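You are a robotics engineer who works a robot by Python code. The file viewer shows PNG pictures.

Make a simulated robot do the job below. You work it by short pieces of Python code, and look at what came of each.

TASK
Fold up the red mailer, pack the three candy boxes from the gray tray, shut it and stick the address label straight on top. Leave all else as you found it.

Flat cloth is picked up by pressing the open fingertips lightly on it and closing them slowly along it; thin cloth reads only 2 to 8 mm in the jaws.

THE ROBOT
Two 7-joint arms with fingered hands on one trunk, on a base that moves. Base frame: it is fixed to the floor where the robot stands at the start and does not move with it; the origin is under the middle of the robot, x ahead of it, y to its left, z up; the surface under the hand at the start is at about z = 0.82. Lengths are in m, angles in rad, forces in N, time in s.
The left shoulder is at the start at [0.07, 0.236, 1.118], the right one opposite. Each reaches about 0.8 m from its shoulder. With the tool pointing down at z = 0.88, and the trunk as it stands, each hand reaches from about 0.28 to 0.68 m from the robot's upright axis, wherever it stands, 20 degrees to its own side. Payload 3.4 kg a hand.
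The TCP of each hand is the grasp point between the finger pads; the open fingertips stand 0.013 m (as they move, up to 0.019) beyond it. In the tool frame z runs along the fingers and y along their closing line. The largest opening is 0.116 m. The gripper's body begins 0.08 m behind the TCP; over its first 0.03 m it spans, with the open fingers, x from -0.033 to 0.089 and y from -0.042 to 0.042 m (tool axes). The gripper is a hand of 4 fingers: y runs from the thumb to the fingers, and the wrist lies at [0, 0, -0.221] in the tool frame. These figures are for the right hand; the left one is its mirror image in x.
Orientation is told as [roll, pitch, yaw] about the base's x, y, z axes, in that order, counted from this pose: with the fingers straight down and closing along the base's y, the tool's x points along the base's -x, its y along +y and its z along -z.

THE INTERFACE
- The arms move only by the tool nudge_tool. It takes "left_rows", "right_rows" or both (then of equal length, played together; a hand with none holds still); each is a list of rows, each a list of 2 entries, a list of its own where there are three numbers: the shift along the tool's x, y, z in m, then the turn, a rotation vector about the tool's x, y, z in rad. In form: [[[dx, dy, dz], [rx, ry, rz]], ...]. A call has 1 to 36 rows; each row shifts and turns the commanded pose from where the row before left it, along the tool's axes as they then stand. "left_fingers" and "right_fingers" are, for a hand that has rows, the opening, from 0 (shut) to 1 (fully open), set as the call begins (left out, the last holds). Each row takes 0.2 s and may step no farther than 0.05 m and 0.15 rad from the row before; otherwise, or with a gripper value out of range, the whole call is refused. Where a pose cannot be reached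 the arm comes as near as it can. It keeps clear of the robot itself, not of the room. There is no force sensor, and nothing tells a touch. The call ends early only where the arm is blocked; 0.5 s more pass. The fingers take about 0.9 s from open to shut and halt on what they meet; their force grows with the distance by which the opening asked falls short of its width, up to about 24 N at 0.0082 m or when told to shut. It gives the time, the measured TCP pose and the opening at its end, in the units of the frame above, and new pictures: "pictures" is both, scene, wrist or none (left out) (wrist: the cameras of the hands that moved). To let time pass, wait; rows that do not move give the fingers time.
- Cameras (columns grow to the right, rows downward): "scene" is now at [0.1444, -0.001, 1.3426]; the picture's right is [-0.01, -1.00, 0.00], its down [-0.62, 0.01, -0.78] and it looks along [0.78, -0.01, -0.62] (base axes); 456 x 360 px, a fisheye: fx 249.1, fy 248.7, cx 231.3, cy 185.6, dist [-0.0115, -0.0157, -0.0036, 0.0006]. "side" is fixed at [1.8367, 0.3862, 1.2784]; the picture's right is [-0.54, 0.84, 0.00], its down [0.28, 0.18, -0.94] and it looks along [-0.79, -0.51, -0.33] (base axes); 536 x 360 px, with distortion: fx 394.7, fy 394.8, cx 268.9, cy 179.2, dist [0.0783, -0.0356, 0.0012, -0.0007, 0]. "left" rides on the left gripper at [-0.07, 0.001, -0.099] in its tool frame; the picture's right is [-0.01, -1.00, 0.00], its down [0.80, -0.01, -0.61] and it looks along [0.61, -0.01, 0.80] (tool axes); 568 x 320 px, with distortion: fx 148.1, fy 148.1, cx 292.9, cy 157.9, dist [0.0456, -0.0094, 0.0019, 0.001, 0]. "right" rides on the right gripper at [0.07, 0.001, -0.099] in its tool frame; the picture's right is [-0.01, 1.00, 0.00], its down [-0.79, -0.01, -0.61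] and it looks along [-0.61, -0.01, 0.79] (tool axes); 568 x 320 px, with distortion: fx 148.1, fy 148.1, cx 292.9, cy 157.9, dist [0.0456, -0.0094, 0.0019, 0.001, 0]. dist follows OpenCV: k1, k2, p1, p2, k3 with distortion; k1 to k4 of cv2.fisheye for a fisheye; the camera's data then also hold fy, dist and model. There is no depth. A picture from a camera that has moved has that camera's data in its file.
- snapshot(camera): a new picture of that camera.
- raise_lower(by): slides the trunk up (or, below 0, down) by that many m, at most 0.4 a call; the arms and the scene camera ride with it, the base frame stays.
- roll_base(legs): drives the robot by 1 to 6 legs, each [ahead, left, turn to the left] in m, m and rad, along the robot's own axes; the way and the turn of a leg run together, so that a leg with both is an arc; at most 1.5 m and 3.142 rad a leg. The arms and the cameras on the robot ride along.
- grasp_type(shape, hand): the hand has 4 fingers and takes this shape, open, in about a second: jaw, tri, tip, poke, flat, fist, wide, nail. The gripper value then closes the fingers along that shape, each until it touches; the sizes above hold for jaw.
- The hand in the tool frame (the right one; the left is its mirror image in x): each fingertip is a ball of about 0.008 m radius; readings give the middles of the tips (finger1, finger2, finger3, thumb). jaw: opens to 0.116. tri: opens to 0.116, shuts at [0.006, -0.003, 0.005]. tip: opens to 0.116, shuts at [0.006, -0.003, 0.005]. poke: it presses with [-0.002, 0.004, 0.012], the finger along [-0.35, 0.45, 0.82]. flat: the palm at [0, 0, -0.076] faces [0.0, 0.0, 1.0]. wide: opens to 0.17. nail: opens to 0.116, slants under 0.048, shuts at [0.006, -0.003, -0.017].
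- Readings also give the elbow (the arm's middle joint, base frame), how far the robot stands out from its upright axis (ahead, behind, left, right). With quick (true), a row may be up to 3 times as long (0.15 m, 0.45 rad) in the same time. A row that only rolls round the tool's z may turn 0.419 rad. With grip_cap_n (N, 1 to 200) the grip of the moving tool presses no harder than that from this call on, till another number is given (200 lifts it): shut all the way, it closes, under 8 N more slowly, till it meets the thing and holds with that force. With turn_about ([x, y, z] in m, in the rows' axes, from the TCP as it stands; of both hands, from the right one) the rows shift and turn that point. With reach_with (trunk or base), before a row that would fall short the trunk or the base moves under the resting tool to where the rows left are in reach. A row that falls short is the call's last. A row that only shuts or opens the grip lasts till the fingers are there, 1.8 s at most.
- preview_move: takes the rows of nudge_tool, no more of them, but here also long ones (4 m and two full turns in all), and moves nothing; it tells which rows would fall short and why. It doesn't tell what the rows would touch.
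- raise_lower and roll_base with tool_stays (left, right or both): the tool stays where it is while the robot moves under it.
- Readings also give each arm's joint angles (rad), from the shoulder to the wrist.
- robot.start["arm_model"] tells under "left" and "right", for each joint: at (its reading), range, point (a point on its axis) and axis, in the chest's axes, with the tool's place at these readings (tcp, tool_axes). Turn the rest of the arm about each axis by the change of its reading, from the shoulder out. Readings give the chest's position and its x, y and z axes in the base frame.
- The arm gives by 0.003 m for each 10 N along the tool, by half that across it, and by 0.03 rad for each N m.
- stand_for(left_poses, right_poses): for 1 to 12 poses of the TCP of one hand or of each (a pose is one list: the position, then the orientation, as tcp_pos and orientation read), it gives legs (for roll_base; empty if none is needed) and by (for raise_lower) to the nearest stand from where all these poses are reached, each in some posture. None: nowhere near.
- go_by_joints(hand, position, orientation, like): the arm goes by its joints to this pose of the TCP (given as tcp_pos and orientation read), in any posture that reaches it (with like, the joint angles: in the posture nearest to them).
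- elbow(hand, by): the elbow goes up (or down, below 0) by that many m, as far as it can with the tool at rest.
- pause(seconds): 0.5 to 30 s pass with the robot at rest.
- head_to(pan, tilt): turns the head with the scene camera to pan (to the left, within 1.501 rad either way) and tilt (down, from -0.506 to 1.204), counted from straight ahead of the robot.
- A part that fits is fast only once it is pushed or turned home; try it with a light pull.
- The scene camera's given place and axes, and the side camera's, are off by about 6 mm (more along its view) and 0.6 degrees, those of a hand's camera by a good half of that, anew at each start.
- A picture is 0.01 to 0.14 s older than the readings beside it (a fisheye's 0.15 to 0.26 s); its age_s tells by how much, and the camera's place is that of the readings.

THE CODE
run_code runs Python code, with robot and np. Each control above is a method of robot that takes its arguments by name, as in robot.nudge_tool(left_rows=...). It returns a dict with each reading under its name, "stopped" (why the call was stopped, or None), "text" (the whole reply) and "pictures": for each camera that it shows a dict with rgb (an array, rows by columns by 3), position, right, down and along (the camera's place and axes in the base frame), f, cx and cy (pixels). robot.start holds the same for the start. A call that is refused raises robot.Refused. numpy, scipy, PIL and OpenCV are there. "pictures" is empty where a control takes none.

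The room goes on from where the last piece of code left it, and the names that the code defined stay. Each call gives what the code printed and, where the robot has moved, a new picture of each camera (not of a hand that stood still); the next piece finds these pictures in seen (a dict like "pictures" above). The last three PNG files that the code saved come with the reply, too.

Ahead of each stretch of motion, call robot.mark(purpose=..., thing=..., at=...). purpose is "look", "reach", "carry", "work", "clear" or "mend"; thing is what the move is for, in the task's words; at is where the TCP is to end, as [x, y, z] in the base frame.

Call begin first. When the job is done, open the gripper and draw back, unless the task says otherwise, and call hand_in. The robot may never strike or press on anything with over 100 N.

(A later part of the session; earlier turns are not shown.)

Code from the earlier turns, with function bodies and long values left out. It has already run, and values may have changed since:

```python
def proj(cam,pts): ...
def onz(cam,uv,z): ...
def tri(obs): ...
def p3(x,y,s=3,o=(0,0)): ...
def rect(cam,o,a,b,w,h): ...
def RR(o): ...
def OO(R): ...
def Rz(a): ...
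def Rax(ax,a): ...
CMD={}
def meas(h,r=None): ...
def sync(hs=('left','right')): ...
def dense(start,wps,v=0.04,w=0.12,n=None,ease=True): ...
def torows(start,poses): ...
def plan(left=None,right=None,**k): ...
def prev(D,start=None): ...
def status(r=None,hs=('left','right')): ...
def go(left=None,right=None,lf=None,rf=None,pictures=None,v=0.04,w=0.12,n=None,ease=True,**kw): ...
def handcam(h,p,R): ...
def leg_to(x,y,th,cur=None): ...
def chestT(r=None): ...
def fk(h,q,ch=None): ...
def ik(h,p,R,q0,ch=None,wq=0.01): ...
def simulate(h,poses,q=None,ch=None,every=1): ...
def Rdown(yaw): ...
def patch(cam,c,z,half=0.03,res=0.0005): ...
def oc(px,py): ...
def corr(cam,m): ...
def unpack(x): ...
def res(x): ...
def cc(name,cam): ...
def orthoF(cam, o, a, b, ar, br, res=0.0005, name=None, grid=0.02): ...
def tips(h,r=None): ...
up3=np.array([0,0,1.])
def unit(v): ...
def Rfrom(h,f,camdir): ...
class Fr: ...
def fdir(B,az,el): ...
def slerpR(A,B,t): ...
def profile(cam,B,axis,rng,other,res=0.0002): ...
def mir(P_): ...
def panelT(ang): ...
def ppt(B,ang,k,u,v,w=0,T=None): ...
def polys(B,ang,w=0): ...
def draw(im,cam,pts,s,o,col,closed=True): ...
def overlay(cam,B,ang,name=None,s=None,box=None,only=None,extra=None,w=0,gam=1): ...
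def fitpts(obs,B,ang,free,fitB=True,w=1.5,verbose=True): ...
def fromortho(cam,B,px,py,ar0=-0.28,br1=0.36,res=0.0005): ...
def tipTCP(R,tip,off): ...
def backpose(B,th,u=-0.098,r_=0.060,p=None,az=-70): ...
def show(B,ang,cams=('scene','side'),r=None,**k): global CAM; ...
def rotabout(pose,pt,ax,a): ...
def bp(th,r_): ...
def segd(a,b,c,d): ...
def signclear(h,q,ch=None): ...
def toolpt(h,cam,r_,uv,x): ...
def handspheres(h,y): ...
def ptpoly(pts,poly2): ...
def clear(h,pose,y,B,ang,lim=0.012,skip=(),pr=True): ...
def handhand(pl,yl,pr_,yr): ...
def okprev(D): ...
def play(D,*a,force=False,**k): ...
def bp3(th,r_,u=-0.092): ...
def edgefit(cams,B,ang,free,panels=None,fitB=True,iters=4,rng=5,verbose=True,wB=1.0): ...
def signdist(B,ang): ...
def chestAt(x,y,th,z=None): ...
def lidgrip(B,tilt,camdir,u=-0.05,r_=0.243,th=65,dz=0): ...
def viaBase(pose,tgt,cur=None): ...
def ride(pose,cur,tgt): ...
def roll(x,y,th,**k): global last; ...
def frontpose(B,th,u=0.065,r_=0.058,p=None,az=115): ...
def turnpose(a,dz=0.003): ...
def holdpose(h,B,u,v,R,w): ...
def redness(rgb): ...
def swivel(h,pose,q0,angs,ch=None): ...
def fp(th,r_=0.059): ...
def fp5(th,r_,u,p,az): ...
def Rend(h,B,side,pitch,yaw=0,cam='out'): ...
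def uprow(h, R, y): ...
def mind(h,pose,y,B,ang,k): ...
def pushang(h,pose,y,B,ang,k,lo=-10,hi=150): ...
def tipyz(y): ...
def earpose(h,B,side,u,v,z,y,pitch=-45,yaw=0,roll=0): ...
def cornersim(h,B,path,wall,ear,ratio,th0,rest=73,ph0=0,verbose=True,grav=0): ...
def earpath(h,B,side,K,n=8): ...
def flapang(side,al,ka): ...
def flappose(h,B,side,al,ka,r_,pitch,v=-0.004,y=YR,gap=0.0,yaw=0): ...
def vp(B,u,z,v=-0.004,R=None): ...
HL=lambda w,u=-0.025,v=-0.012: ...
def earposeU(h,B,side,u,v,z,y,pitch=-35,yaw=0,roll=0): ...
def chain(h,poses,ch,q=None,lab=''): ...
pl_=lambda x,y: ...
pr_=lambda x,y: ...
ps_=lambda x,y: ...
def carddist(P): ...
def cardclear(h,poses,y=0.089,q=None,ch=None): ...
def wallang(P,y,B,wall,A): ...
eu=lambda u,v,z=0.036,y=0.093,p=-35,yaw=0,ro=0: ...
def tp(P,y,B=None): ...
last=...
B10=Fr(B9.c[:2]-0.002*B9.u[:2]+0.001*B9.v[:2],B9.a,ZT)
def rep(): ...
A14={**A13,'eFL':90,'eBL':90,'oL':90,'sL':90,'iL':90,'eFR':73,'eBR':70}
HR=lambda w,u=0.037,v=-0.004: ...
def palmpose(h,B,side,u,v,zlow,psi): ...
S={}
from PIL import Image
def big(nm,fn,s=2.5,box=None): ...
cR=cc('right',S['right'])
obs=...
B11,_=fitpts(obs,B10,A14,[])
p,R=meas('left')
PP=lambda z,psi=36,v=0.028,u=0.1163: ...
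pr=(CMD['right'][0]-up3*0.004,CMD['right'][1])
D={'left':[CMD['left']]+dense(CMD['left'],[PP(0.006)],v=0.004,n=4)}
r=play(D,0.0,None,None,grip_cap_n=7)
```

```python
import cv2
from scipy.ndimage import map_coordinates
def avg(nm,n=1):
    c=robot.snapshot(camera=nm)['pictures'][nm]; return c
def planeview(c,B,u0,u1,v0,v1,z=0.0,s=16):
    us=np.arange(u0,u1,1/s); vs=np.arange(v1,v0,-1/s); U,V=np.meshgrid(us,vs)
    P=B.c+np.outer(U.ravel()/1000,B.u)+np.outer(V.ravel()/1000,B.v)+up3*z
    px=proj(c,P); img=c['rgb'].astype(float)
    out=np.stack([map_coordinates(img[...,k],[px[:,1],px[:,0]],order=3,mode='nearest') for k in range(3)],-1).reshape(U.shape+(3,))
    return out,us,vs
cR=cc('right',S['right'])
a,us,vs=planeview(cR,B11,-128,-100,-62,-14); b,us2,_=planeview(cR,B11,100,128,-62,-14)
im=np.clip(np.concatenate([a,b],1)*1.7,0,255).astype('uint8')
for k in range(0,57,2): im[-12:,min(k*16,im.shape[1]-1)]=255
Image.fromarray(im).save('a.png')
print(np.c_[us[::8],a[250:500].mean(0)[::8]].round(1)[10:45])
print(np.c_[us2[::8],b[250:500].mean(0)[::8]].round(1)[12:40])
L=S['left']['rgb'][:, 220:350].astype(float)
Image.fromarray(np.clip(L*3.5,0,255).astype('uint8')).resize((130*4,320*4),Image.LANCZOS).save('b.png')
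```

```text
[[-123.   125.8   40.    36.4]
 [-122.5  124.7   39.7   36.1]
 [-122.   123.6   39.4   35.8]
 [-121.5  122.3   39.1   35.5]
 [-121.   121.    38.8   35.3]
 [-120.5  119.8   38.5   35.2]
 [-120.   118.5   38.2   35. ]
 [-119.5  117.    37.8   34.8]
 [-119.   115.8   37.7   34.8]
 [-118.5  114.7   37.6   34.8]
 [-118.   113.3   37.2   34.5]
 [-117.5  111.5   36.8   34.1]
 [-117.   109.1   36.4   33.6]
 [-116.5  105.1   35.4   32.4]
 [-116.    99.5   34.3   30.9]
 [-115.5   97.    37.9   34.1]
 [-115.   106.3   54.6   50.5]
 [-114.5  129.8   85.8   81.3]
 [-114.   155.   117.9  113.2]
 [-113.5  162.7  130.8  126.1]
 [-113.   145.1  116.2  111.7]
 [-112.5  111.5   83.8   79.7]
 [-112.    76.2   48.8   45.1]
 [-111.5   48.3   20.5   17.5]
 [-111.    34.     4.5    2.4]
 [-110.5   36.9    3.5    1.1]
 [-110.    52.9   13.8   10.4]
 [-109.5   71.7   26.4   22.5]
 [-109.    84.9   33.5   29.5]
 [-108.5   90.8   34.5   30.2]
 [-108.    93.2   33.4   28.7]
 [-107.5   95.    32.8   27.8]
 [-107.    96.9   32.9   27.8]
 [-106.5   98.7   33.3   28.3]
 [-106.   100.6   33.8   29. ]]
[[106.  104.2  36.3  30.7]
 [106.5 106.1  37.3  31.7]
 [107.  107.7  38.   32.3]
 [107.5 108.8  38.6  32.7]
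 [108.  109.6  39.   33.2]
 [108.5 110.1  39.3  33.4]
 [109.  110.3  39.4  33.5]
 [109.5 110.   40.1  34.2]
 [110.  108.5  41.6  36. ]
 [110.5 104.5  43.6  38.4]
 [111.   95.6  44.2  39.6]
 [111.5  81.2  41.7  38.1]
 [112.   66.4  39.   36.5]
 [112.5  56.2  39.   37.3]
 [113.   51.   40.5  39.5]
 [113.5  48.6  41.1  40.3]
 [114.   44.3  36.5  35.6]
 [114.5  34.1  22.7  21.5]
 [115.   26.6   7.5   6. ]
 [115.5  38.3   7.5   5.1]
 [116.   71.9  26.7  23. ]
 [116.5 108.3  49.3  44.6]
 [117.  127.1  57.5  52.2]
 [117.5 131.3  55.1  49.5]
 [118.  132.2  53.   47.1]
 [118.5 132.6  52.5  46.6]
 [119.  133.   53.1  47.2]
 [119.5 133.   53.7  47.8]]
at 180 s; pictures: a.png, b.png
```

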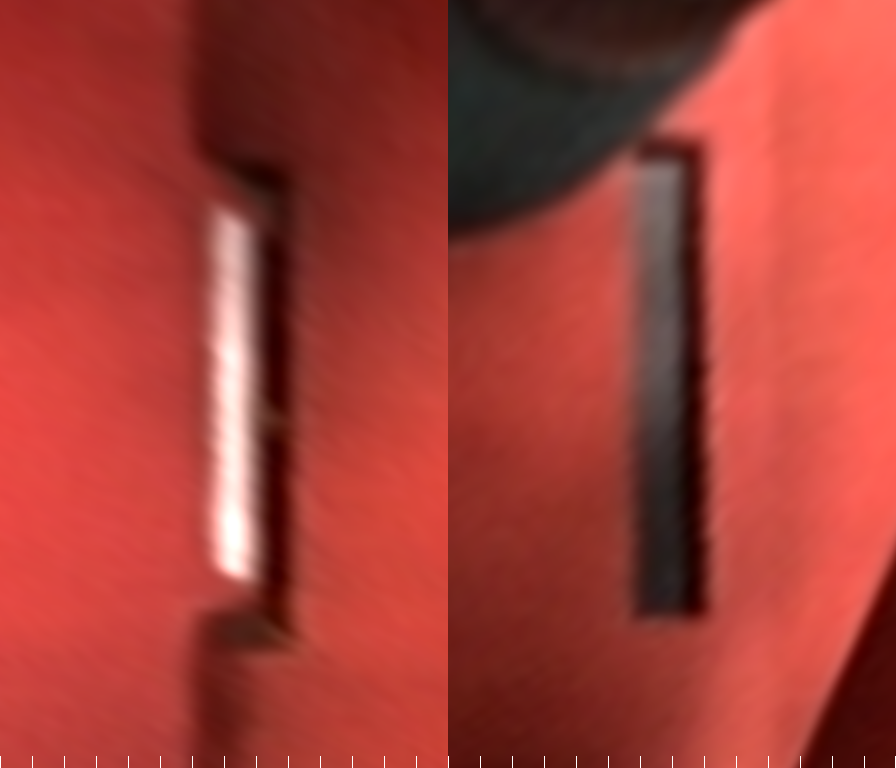

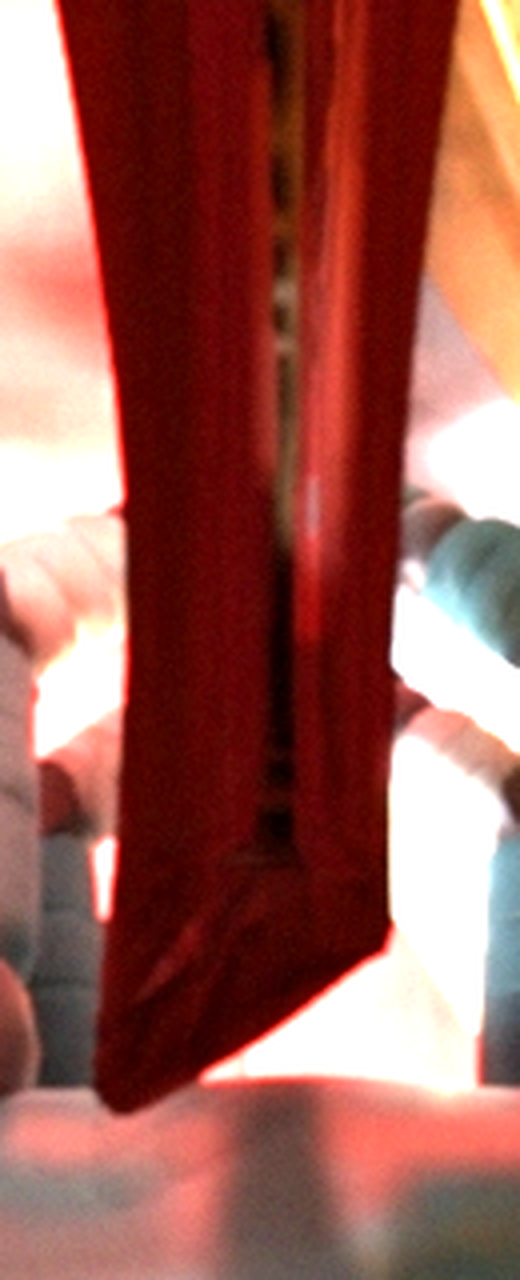

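```python
def tabs(B=None,fn='a.png'):
    B=B or B11
    S['right']=robot.snapshot(camera='right')['pictures']['right']; c=cc('right',S['right'])
    a,us,vs=planeview(c,B,-128,-96,-66,60,s=9)
    Image.fromarray(np.clip(a*1.7,0,255).astype('uint8')).save(fn)
    m=(vs<-30)&(vs>-46); pr=a[m].mean(0)
    print([(round(u,1),int(x[0]),int(x[1])) for u,x in zip(us[::4],pr[::4]) if -119<u<-105])
robot.mark(purpose='mend',thing='red mailer left wall tabs',at=PP(0.016)[0].round(3).tolist())
D={'left':dense(CMD['left'],[PP(0.0155,u=0.1155)],v=0.005,n=2)}
D['left']+=[D['left'][-1]]
r=play(D,0.0,None,None,grip_cap_n=1.5)
print((B11.inv(np.array(tips('left')))*1000).round(1))
tabs()
S['left']=robot.snapshot(camera='left')['pictures']['left']; big('left','b.png',2.2)
```

```text
left [0.6624 0.1641 0.8508] rpy [0.    0.639 2.275] err mm [ 0.6 -2.  -1. ] rad [-0.008 -0.007  0.   ] w 0.0119 q [0.881, 1.044, -1.417, 2.056, 0.428, -1.08, -0.295] elb [0.6511, 0.5503, 1.1103]
t 181.5 stopped None base [0.1723, 0.4016, -0.863] chest [0.1741, 0.4038, 1.2131]
[[ -99.3   15.8   13.2]
 [ -98.5   46.9   35.7]
 [-125.5   45.3   34.8]
 [-125.6   16.2   12.6]]
[(np.float64(-118.7), 132, 42), (np.float64(-118.2), 131, 42), (np.float64(-117.8), 130, 42), (np.float64(-117.3), 130, 42), (np.float64(-116.9), 129, 42), (np.float64(-116.4), 127, 42), (np.float64(-116.0), 126, 41), (np.float64(-115.6), 124, 41), (np.float64(-115.1), 123, 41), (np.float64(-114.7), 121, 41), (np.float64(-114.2), 118, 40), (np.float64(-113.8), 113, 39), (np.float64(-113.3), 108, 39), (np.float64(-112.9), 109, 46), (np.float64(-112.4), 122, 66), (np.float64(-112.0), 146, 98), (np.float64(-111.6), 171, 129), (np.float64(-111.1), 183, 144), (np.float64(-110.7), 173, 136), (np.float64(-110.2), 147, 108), (np.float64(-109.8), 116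, 74), (np.float64(-109.3), 93, 46), (np.float64(-108.9), 84, 32), (np.float64(-108.4), 86, 30), (np.float64(-108.0), 91, 31), (np.float64(-107.6), 95, 33), (np.float64(-107.1), 97, 34), (np.float64(-106.7), 100, 34), (np.float64(-106.2), 102, 35), (np.float64(-105.8), 105, 36), (np.float64(-105.3), 107, 37)]
at 182 s; pictures: scene, side, a.png, b.png
```

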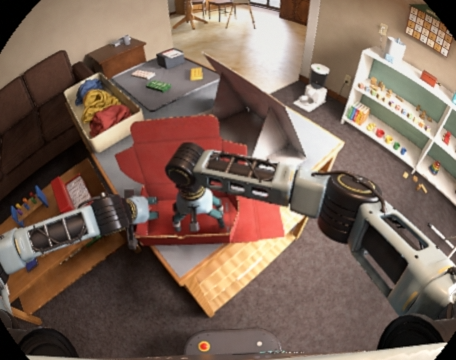

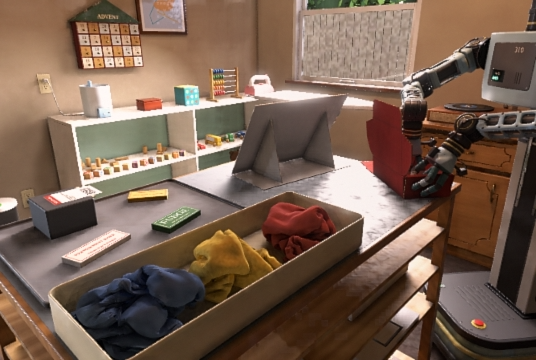

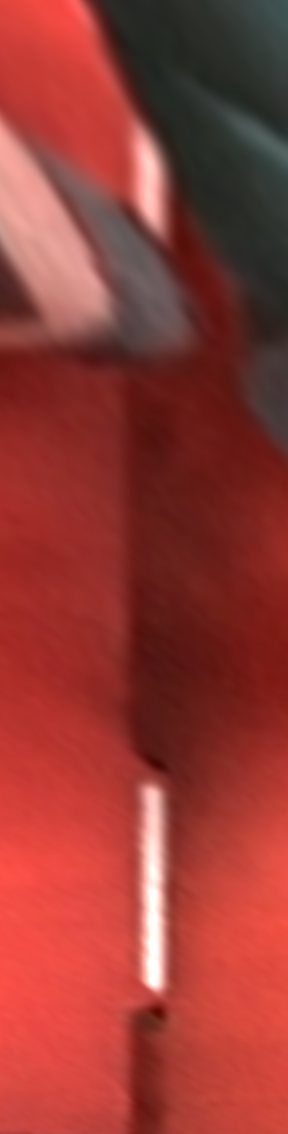

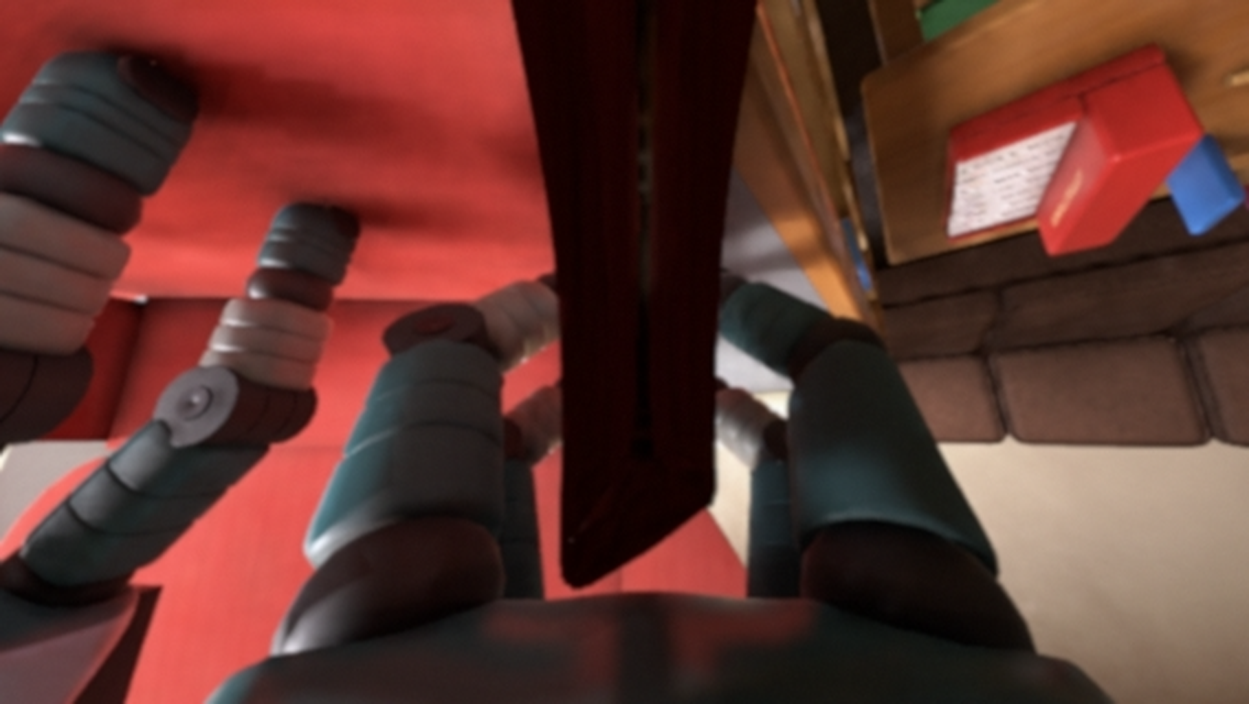

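```python
robot.mark(purpose='work',thing='red mailer left wall tabs',at=PP(0.008)[0].round(3).tolist())
D={'left':[CMD['left']]+dense(CMD['left'],[PP(0.007,u=0.1158)],v=0.003,n=3)}
r=play(D,0.0,None,None,grip_cap_n=2.3)
print((B11.inv(np.array(tips('left')))*1000).round(1))
print([l for l in r['text'].split('\n') if not l.startswith(('left_','right_'))])
tabs()
S['left']=robot.snapshot(camera='left')['pictures']['left']; big('left','b.png',2.2)
```

```text
left [0.6634 0.1622 0.8464] rpy [0.005 0.642 2.277] err mm [ 1.4 -4.1  3.1] rad [-0.013 -0.006 -0.001] w 0.0118 q [0.871, 1.037, -1.419, 2.039, 0.414, -1.063, -0.29] elb [0.6498, 0.5494, 1.1049]
t 182.6 stopped None base [0.1723, 0.4016, -0.863] chest [0.1741, 0.4038, 1.2121]
[[-100.9   18.2    9.3]
 [-101.2   47.9   30.5]
 [-125.    47.4   30.4]
 [-125.    18.4    8.1]]
['time_s: 182.6', "left joints allow a turn about the tool's z of: [3.316, -4.538]", 'trunk travel left (down, up): [-0.714, 0.226]', 'robot x, y, heading: [0.1723, 0.4016, -0.863]', 'stands out: [0.529, 0.263, 0.524, 0.289]', 'chest position: [0.1741, 0.4038, 1.2121]', 'chest axes: [[0.6466, -0.7628, 0.0007], [0.7628, 0.6466, -0.0002], [-0.0003, 0.0007, 1.0]]', 'head pan, tilt: [-0.051, 0.918]']
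[(np.float64(-118.7), 109, 34), (np.float64(-118.2), 108, 34), (np.float64(-117.8), 107, 34), (np.float64(-117.3), 106, 34), (np.float64(-116.9), 104, 33), (np.float64(-116.4), 103, 33), (np.float64(-116.0), 102, 33), (np.float64(-115.6), 99, 33), (np.float64(-115.1), 94, 32), (np.float64(-114.7), 91, 33), (np.float64(-114.2), 94, 42), (np.float64(-113.8), 109, 63), (np.float64(-113.3), 131, 92), (np.float64(-112.9), 151, 117), (np.float64(-112.4), 156, 125), (np.float64(-112.0), 142, 112), (np.float64(-111.6), 115, 85), (np.float64(-111.1), 84, 53), (np.float64(-110.7), 60, 26), (np.float64(-110.2), 50, 12), (np.float64(-109.8), 56, 14), (np.float64(-109.3), 68, 23), (np.float64(-108.9), 78, 28), (np.float64(-108.4), 82, 30), (np.float64(-108.0), 84, 29), (np.float64(-107.6), 85, 28), (np.float64(-107.1), 87, 28), (np.float64(-106.7), 88, 29), (np.float64(-106.2), 89, 29), (np.float64(-105.8), 91, 29), (np.float64(-105.3), 92, 30)]
at 183 s; pictures: scene, left, side, a.png, b.png
```

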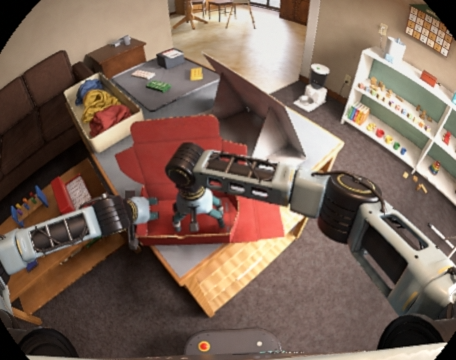

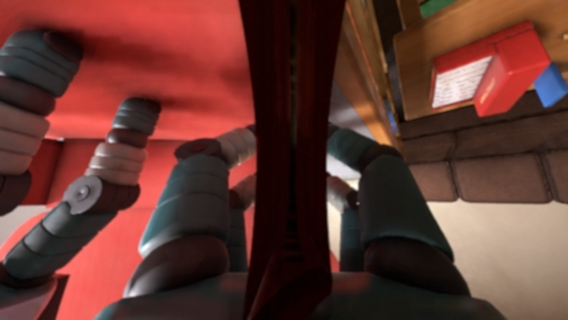

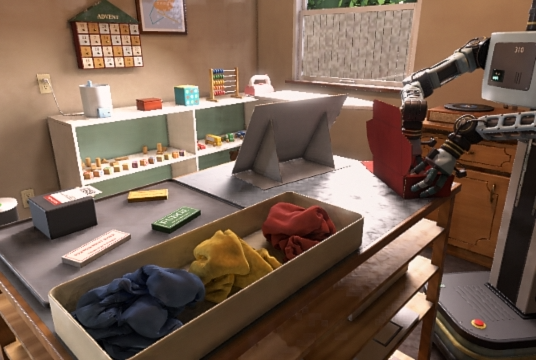

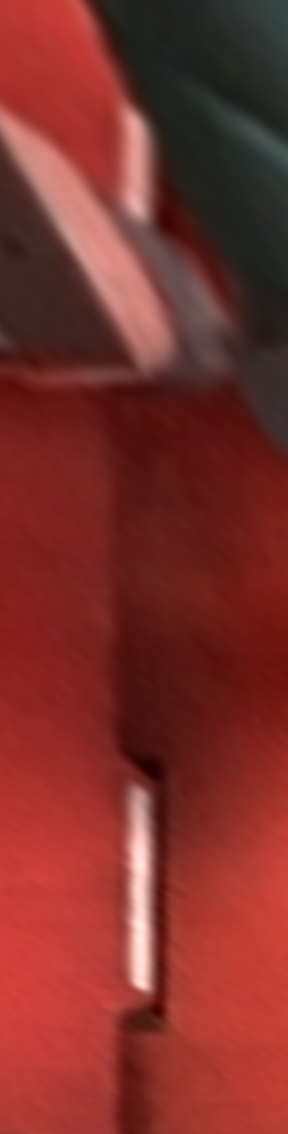

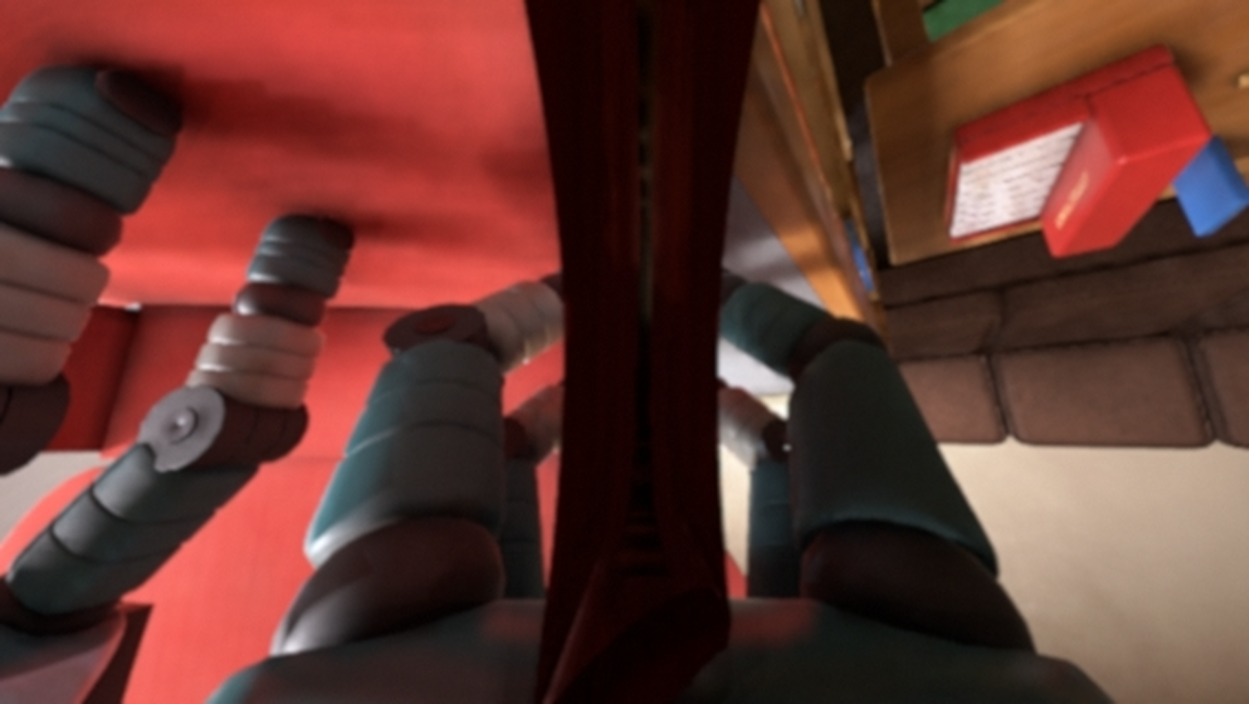

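```python
PP=lambda z,psi=50,v=0.033,u=0.1155: palmpose('left',B11,-1,u,v,z,psi)
P=PP(0.023)
def palmc(P,B): return (B.inv(P[0]+P[1]@np.array([-0.030,0,-0.087]))*1000).round(1)
print(palmc(PP(0.023),B11),palmc(meas('left'),B11))
clear('left',PP(0.012),0.011,B11,A14)
D={'left':dense(CMD['left'],[PP(0.025,47)],v=0.008,w=0.08,n=4)+[PP(0.021),PP(0.016),PP(0.012)]}
print(handhand(PP(0.012),0.011,CMD['right'],0.06) if 0 else '')
robot.mark(purpose='work',thing='red mailer left wall tabs',at=PP(0.012)[0].round(3).tolist())
r=play(D,0.0,None,None,grip_cap_n=2.5)
print((B11.inv(np.array(tips('left')))*1000).round(1),palmc(meas('left'),B11))
print([l for l in r['text'].split('\n') if not l.startswith(('left_','right_'))])
def tabs(B=None,fn='a.png'):
    B=B or B11
    S['right']=robot.snapshot(camera='right')['pictures']['right']; c=cc('right',S['right'])
    a,us,vs=planeview(c,B,-128,-96,-66,60,s=9)
    Image.fromarray(np.clip(a*1.7,0,255).astype('uint8')).save(fn)
    m=(vs<-30)&(vs>-46); pr=a[m].mean(0)
    print([(round(float(u),1),int(x[0]),int(x[1])) for u,x in zip(us[::4],pr[::4]) if -117<u<-106])
tabs()
S['left']=robot.snapshot(camera='left')['pictures']['left']; big('left','b.png',2.2)
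```

```text
[-115.5  -54.5   71.8] [-114.5  -45.3   74.6]
   left floor: tipc+ 3, tipc- 5, distc+ 7, distc- 11 | front: palm 2, cam 3, neck 10, proxc+ 11 | eBL: tipc- 1, tipb- 1, tipb+ 2, tipc+ 2 | eFL: palm -6, cam 3 | oL: palm -10, tipb- -2, tipc- -2, distc- 2 | sL: palm -11, neck 10, proxc- 11, proxc+ 11 | iL: palm -10, tipc+ -2, tipb+ -2, distc+ 2 | table: tipc+ 6, tipc- 6, distc- 10, distc+ 10

left [0.6652 0.1609 0.8552] rpy [0.006 0.857 2.263] err mm [ 0.4 -1.6  3.9] rad [ 0.009  0.013 -0.016] w 0.0103 q [0.768, 1.072, -1.426, 2.087, 0.047, -1.002, -0.101] elb [0.6409, 0.5638, 1.0999]
t 184.6 stopped None base [0.1724, 0.4016, -0.863] chest [0.1745, 0.4043, 1.212]
[[-100.8   23.2   14.9]
 [-101.5   47.8   42.8]
 [-124.7   48.2   43.7]
 [-124.4   23.2   13.7]] [-116.3  -52.4   66. ]
['time_s: 184.6', "left joints allow a turn about the tool's z of: [3.491, -4.712]", 'trunk travel left (down, up): [-0.714, 0.226]', 'robot x, y, heading: [0.1724, 0.4016, -0.863]', 'stands out: [0.532, 0.263, 0.53, 0.289]', 'chest position: [0.1745, 0.4043, 1.212]', 'chest axes: [[0.6468, -0.7627, 0.0009], [0.7627, 0.6468, -0.0007], [0.0, 0.0011, 1.0]]', 'head pan, tilt: [-0.051, 0.918]']
[(-116.9, 107, 35), (-116.4, 105, 35), (-116.0, 102, 34), (-115.6, 97, 34), (-115.1, 97, 38), (-114.7, 106, 54), (-114.2, 126, 81), (-113.8, 150, 111), (-113.3, 164, 130), (-112.9, 158, 128), (-112.4, 134, 105), (-112.0, 102, 74), (-111.6, 71, 42), (-111.1, 47, 17), (-110.7, 37, 4), (-110.2, 42, 6), (-109.8, 56, 16), (-109.3, 70, 25), (-108.9, 79, 29), (-108.4, 83, 30), (-108.0, 85, 29), (-107.6, 87, 28), (-107.1, 88, 28), (-106.7, 90, 29), (-106.2, 92, 29)]
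at 185 s; pictures: scene, left, side, a.png, b.png
```

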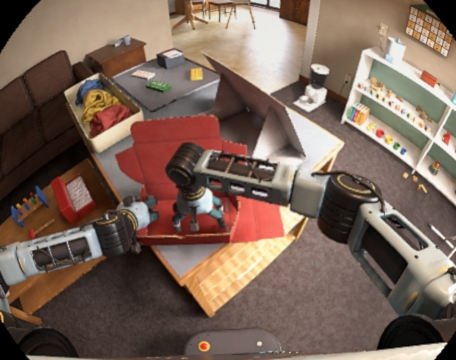

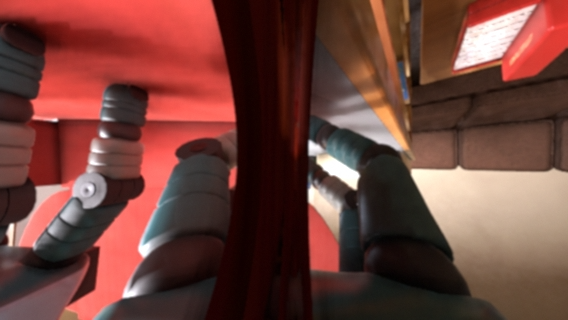

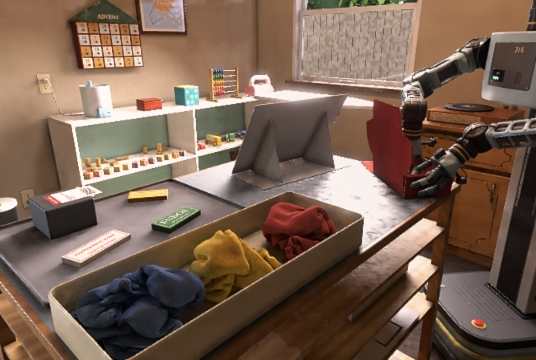

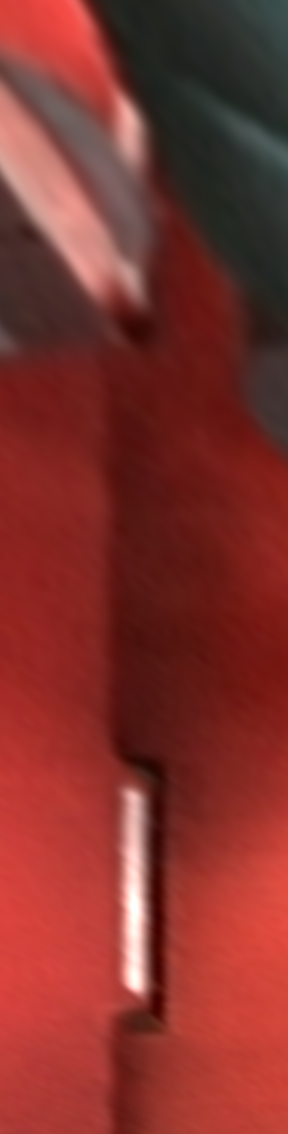

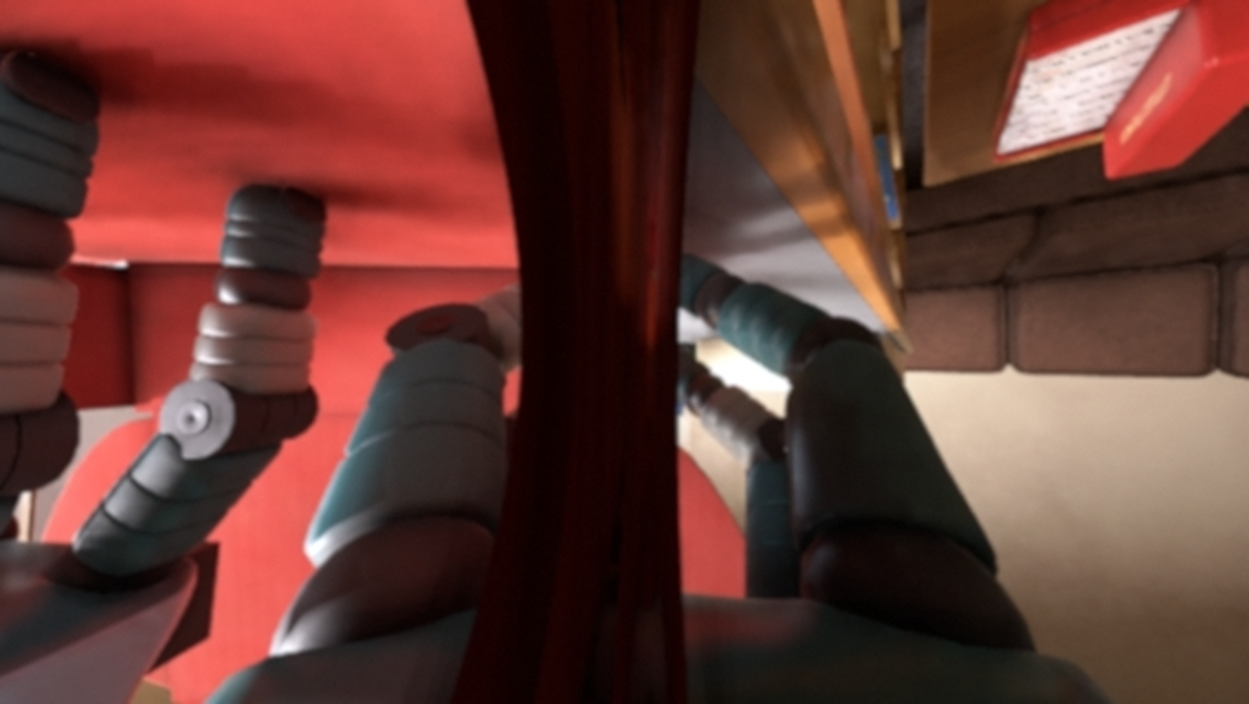

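```python
S['side']=robot.snapshot(camera='side')['pictures']['side']; S['scene']=robot.snapshot(camera='scene')['pictures']['scene']
big('right','a.png',4,(330,0,568,320)); big('side','b.png',12,(390,140,470,210)); big('scene','c.png',10,(100,180,190,270))
print(last['text'])
```

```text
time_s: 184.6
left_tcp_pos: [0.6652, 0.1609, 0.8552]
left_orientation: [0.006, 0.857, 2.263]
left_gripper_width: 0.0103
left_shape: wide
left_fingertips: [[-0.019, 0.014, 0.0038], [0.0182, 0.013, 0.0042], [0.019, -0.0102, 0.0035], [-0.0201, -0.0096, 0.0043]]
left_joint angles: [0.768, 1.072, -1.426, 2.087, 0.047, -1.002, -0.101]
left_elbow: [0.6409, 0.5638, 1.0999]
right_tcp_pos: [0.5208, 0.0929, 0.8343]
right_orientation: [0.003, -0.009, -0.819]
right_gripper_width: 0.1043
right_shape: wide
right_fingertips: [[0.0193, 0.0592, 0.0051], [-0.0183, 0.0566, 0.0059], [-0.0189, -0.059, 0.0045], [0.0183, -0.0601, 0.0057]]
right_joint angles: [1.126, -0.017, -1.48, 1.148, 1.119, -1.468, -0.452]
right_elbow: [0.2237, 0.0286, 1.0923]
left joints allow a turn about the tool's z of: [3.491, -4.712]
trunk travel left (down, up): [-0.714, 0.226]
robot x, y, heading: [0.1724, 0.4016, -0.863]
stands out: [0.532, 0.263, 0.53, 0.289]
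chest position: [0.1745, 0.4043, 1.212]
chest axes: [[0.6468, -0.7627, 0.0009], [0.7627, 0.6468, -0.0007], [0.0, 0.0011, 1.0]]
head pan, tilt: [-0.051, 0.918]
at 185 s; pictures: a.png, b.png, c.png
```

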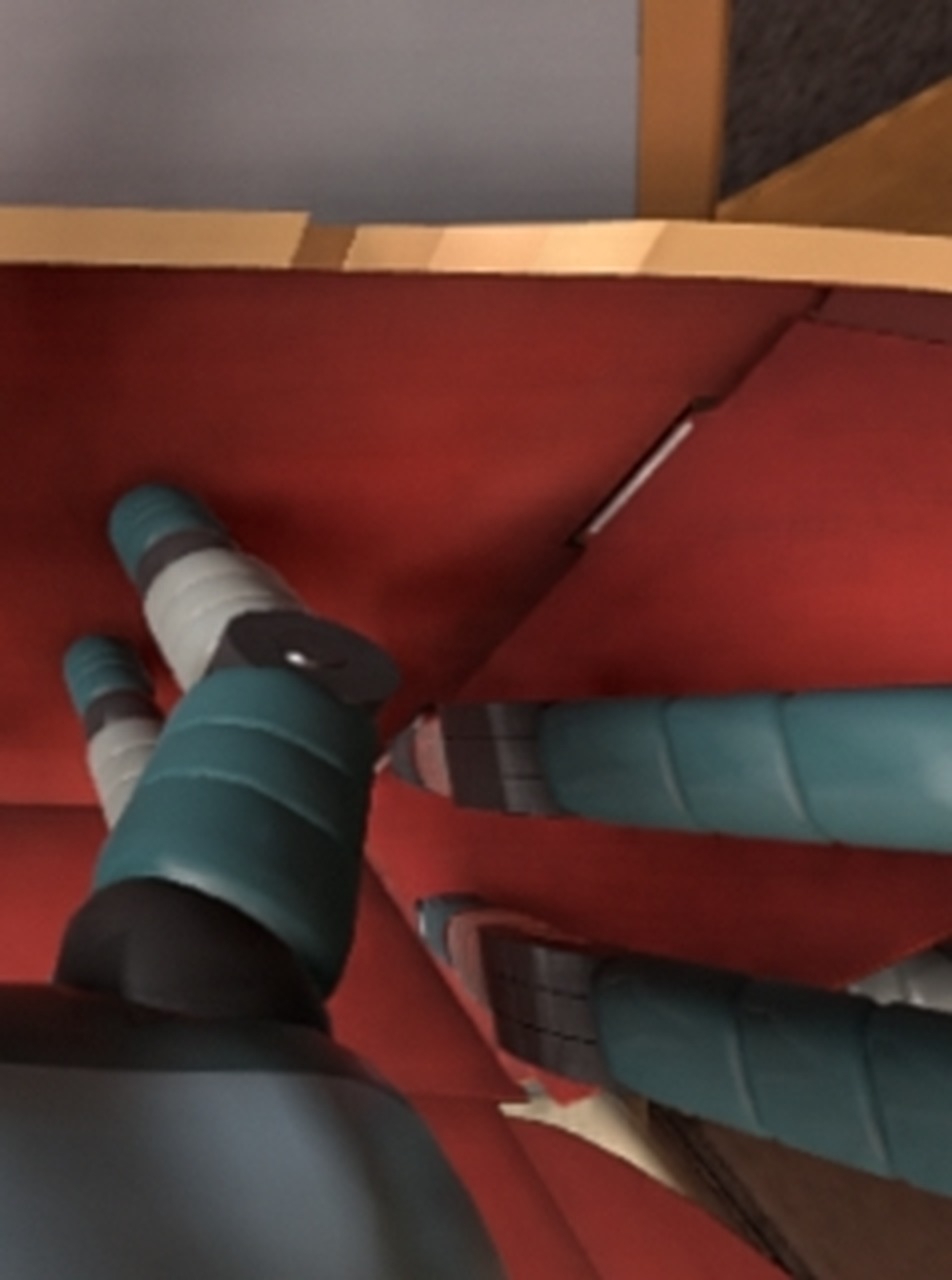

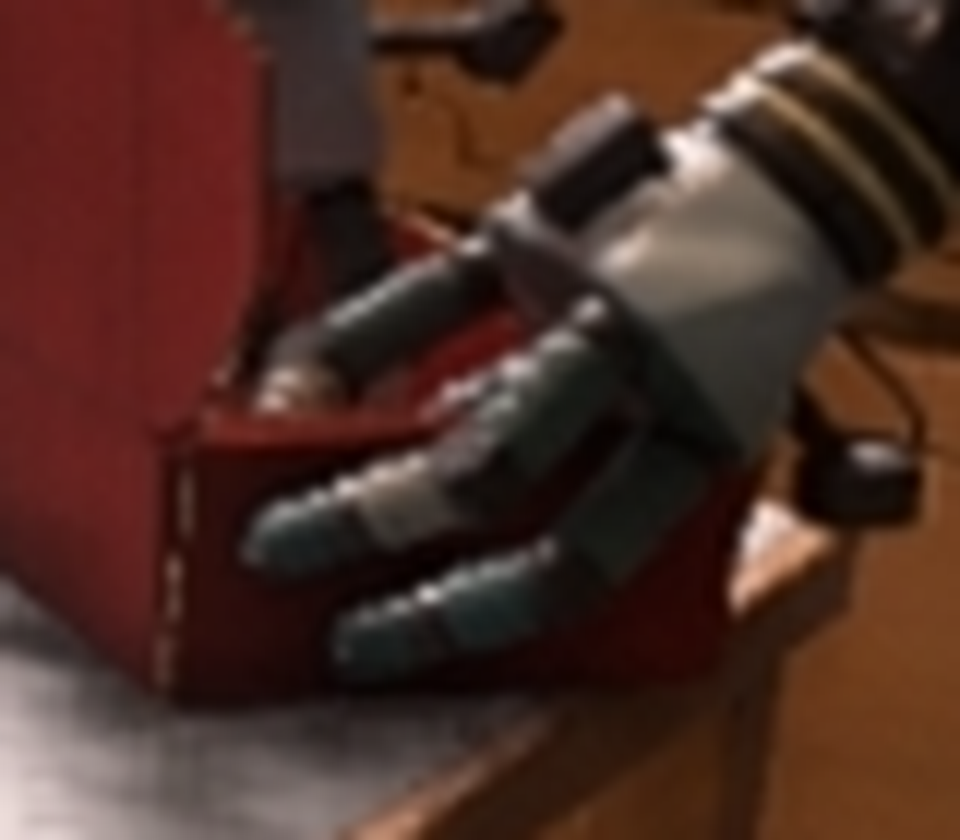

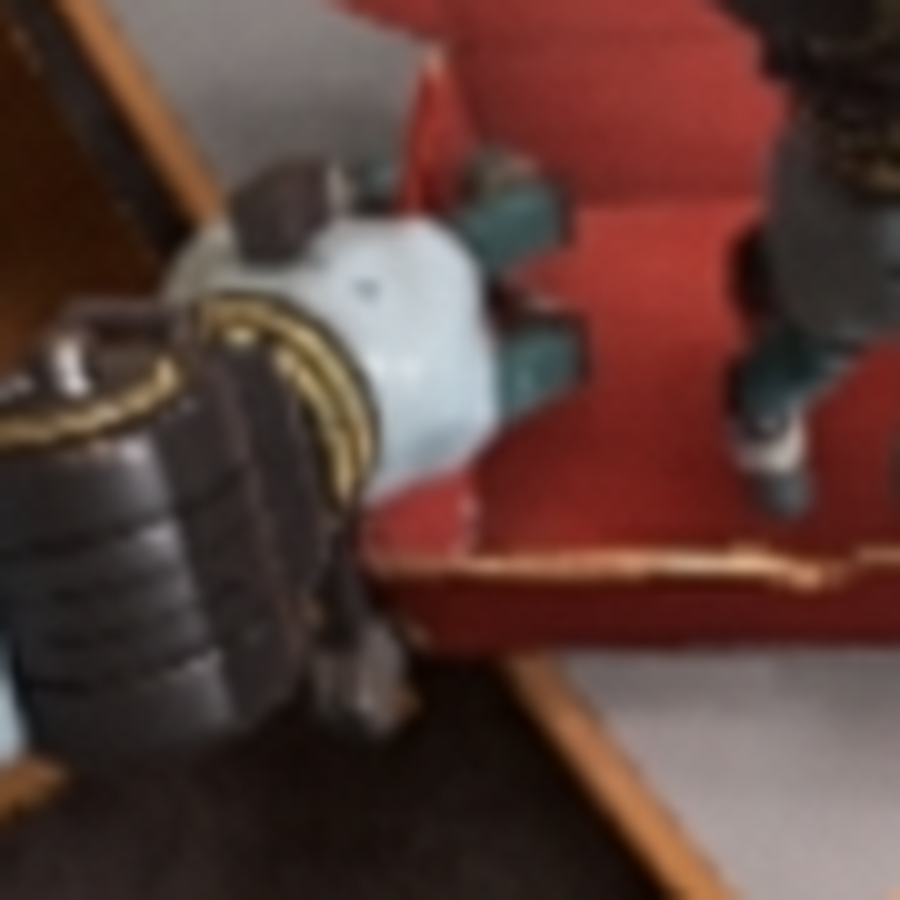

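```python
robot.mark(purpose='mend',thing='red mailer left wall tabs',at=PP(0.019)[0].round(3).tolist())
D={'left':[PP(0.012),PP(0.0135),PP(0.015),PP(0.0165),PP(0.018),PP(0.019)]}
r=play(D,0.08,None,None)
print((B11.inv(np.array(tips('left')))*1000).round(1),palmc(meas('left'),B11))
print([l for l in r['text'].split('\n') if not l.startswith(('left_','right_'))])
tabs()
S['left']=robot.snapshot(camera='left')['pictures']['left']; big('left','b.png',2.2); big('right','c.png',4,(330,0,568,320))
```

```text
left [0.6667 0.1597 0.8575] rpy [0.003 0.873 2.266] err mm [ 1.9 -2.8 -0.8] rad [-0.001  0.001 -0.011] w 0.0138 q [0.761, 1.075, -1.424, 2.096, 0.023, -1.009, -0.087] elb [0.6443, 0.5639, 1.0984]
t 186.2 stopped None base [0.1723, 0.4016, -0.863] chest [0.1742, 0.4021, 1.2117]
[[ -97.6   25.4   17.1]
 [ -99.3   50.    45.9]
 [-126.5   50.3   45.8]
 [-127.4   25.    17.1]] [-116.1  -51.1   66.9]
['time_s: 186.2', "left joints allow a turn about the tool's z of: [3.491, -4.712]", 'trunk travel left (down, up): [-0.714, 0.226]', 'robot x, y, heading: [0.1723, 0.4016, -0.863]', 'stands out: [0.532, 0.263, 0.53, 0.288]', 'chest position: [0.1742, 0.4021, 1.2117]', 'chest axes: [[0.6466, -0.7628, 0.0], [0.7628, 0.6466, -0.001], [0.0007, 0.0006, 1.0]]', 'head pan, tilt: [-0.051, 0.918]']
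[(-116.9, 107, 34), (-116.4, 105, 34), (-116.0, 104, 34), (-115.6, 100, 33), (-115.1, 96, 33), (-114.7, 94, 36), (-114.2, 102, 50), (-113.8, 120, 74), (-113.3, 142, 103), (-112.9, 158, 123), (-112.4, 156, 123), (-112.0, 138, 104), (-111.6, 111, 75), (-111.1, 88, 48), (-110.7, 76, 30), (-110.2, 74, 24), (-109.8, 78, 25), (-109.3, 82, 27), (-108.9, 85, 28), (-108.4, 87, 28), (-108.0, 88, 28), (-107.6, 90, 29), (-107.1, 92, 29), (-106.7, 94, 30), (-106.2, 96, 31)]
at 186 s; pictures: scene, left, side, a.png, b.png, c.png
```

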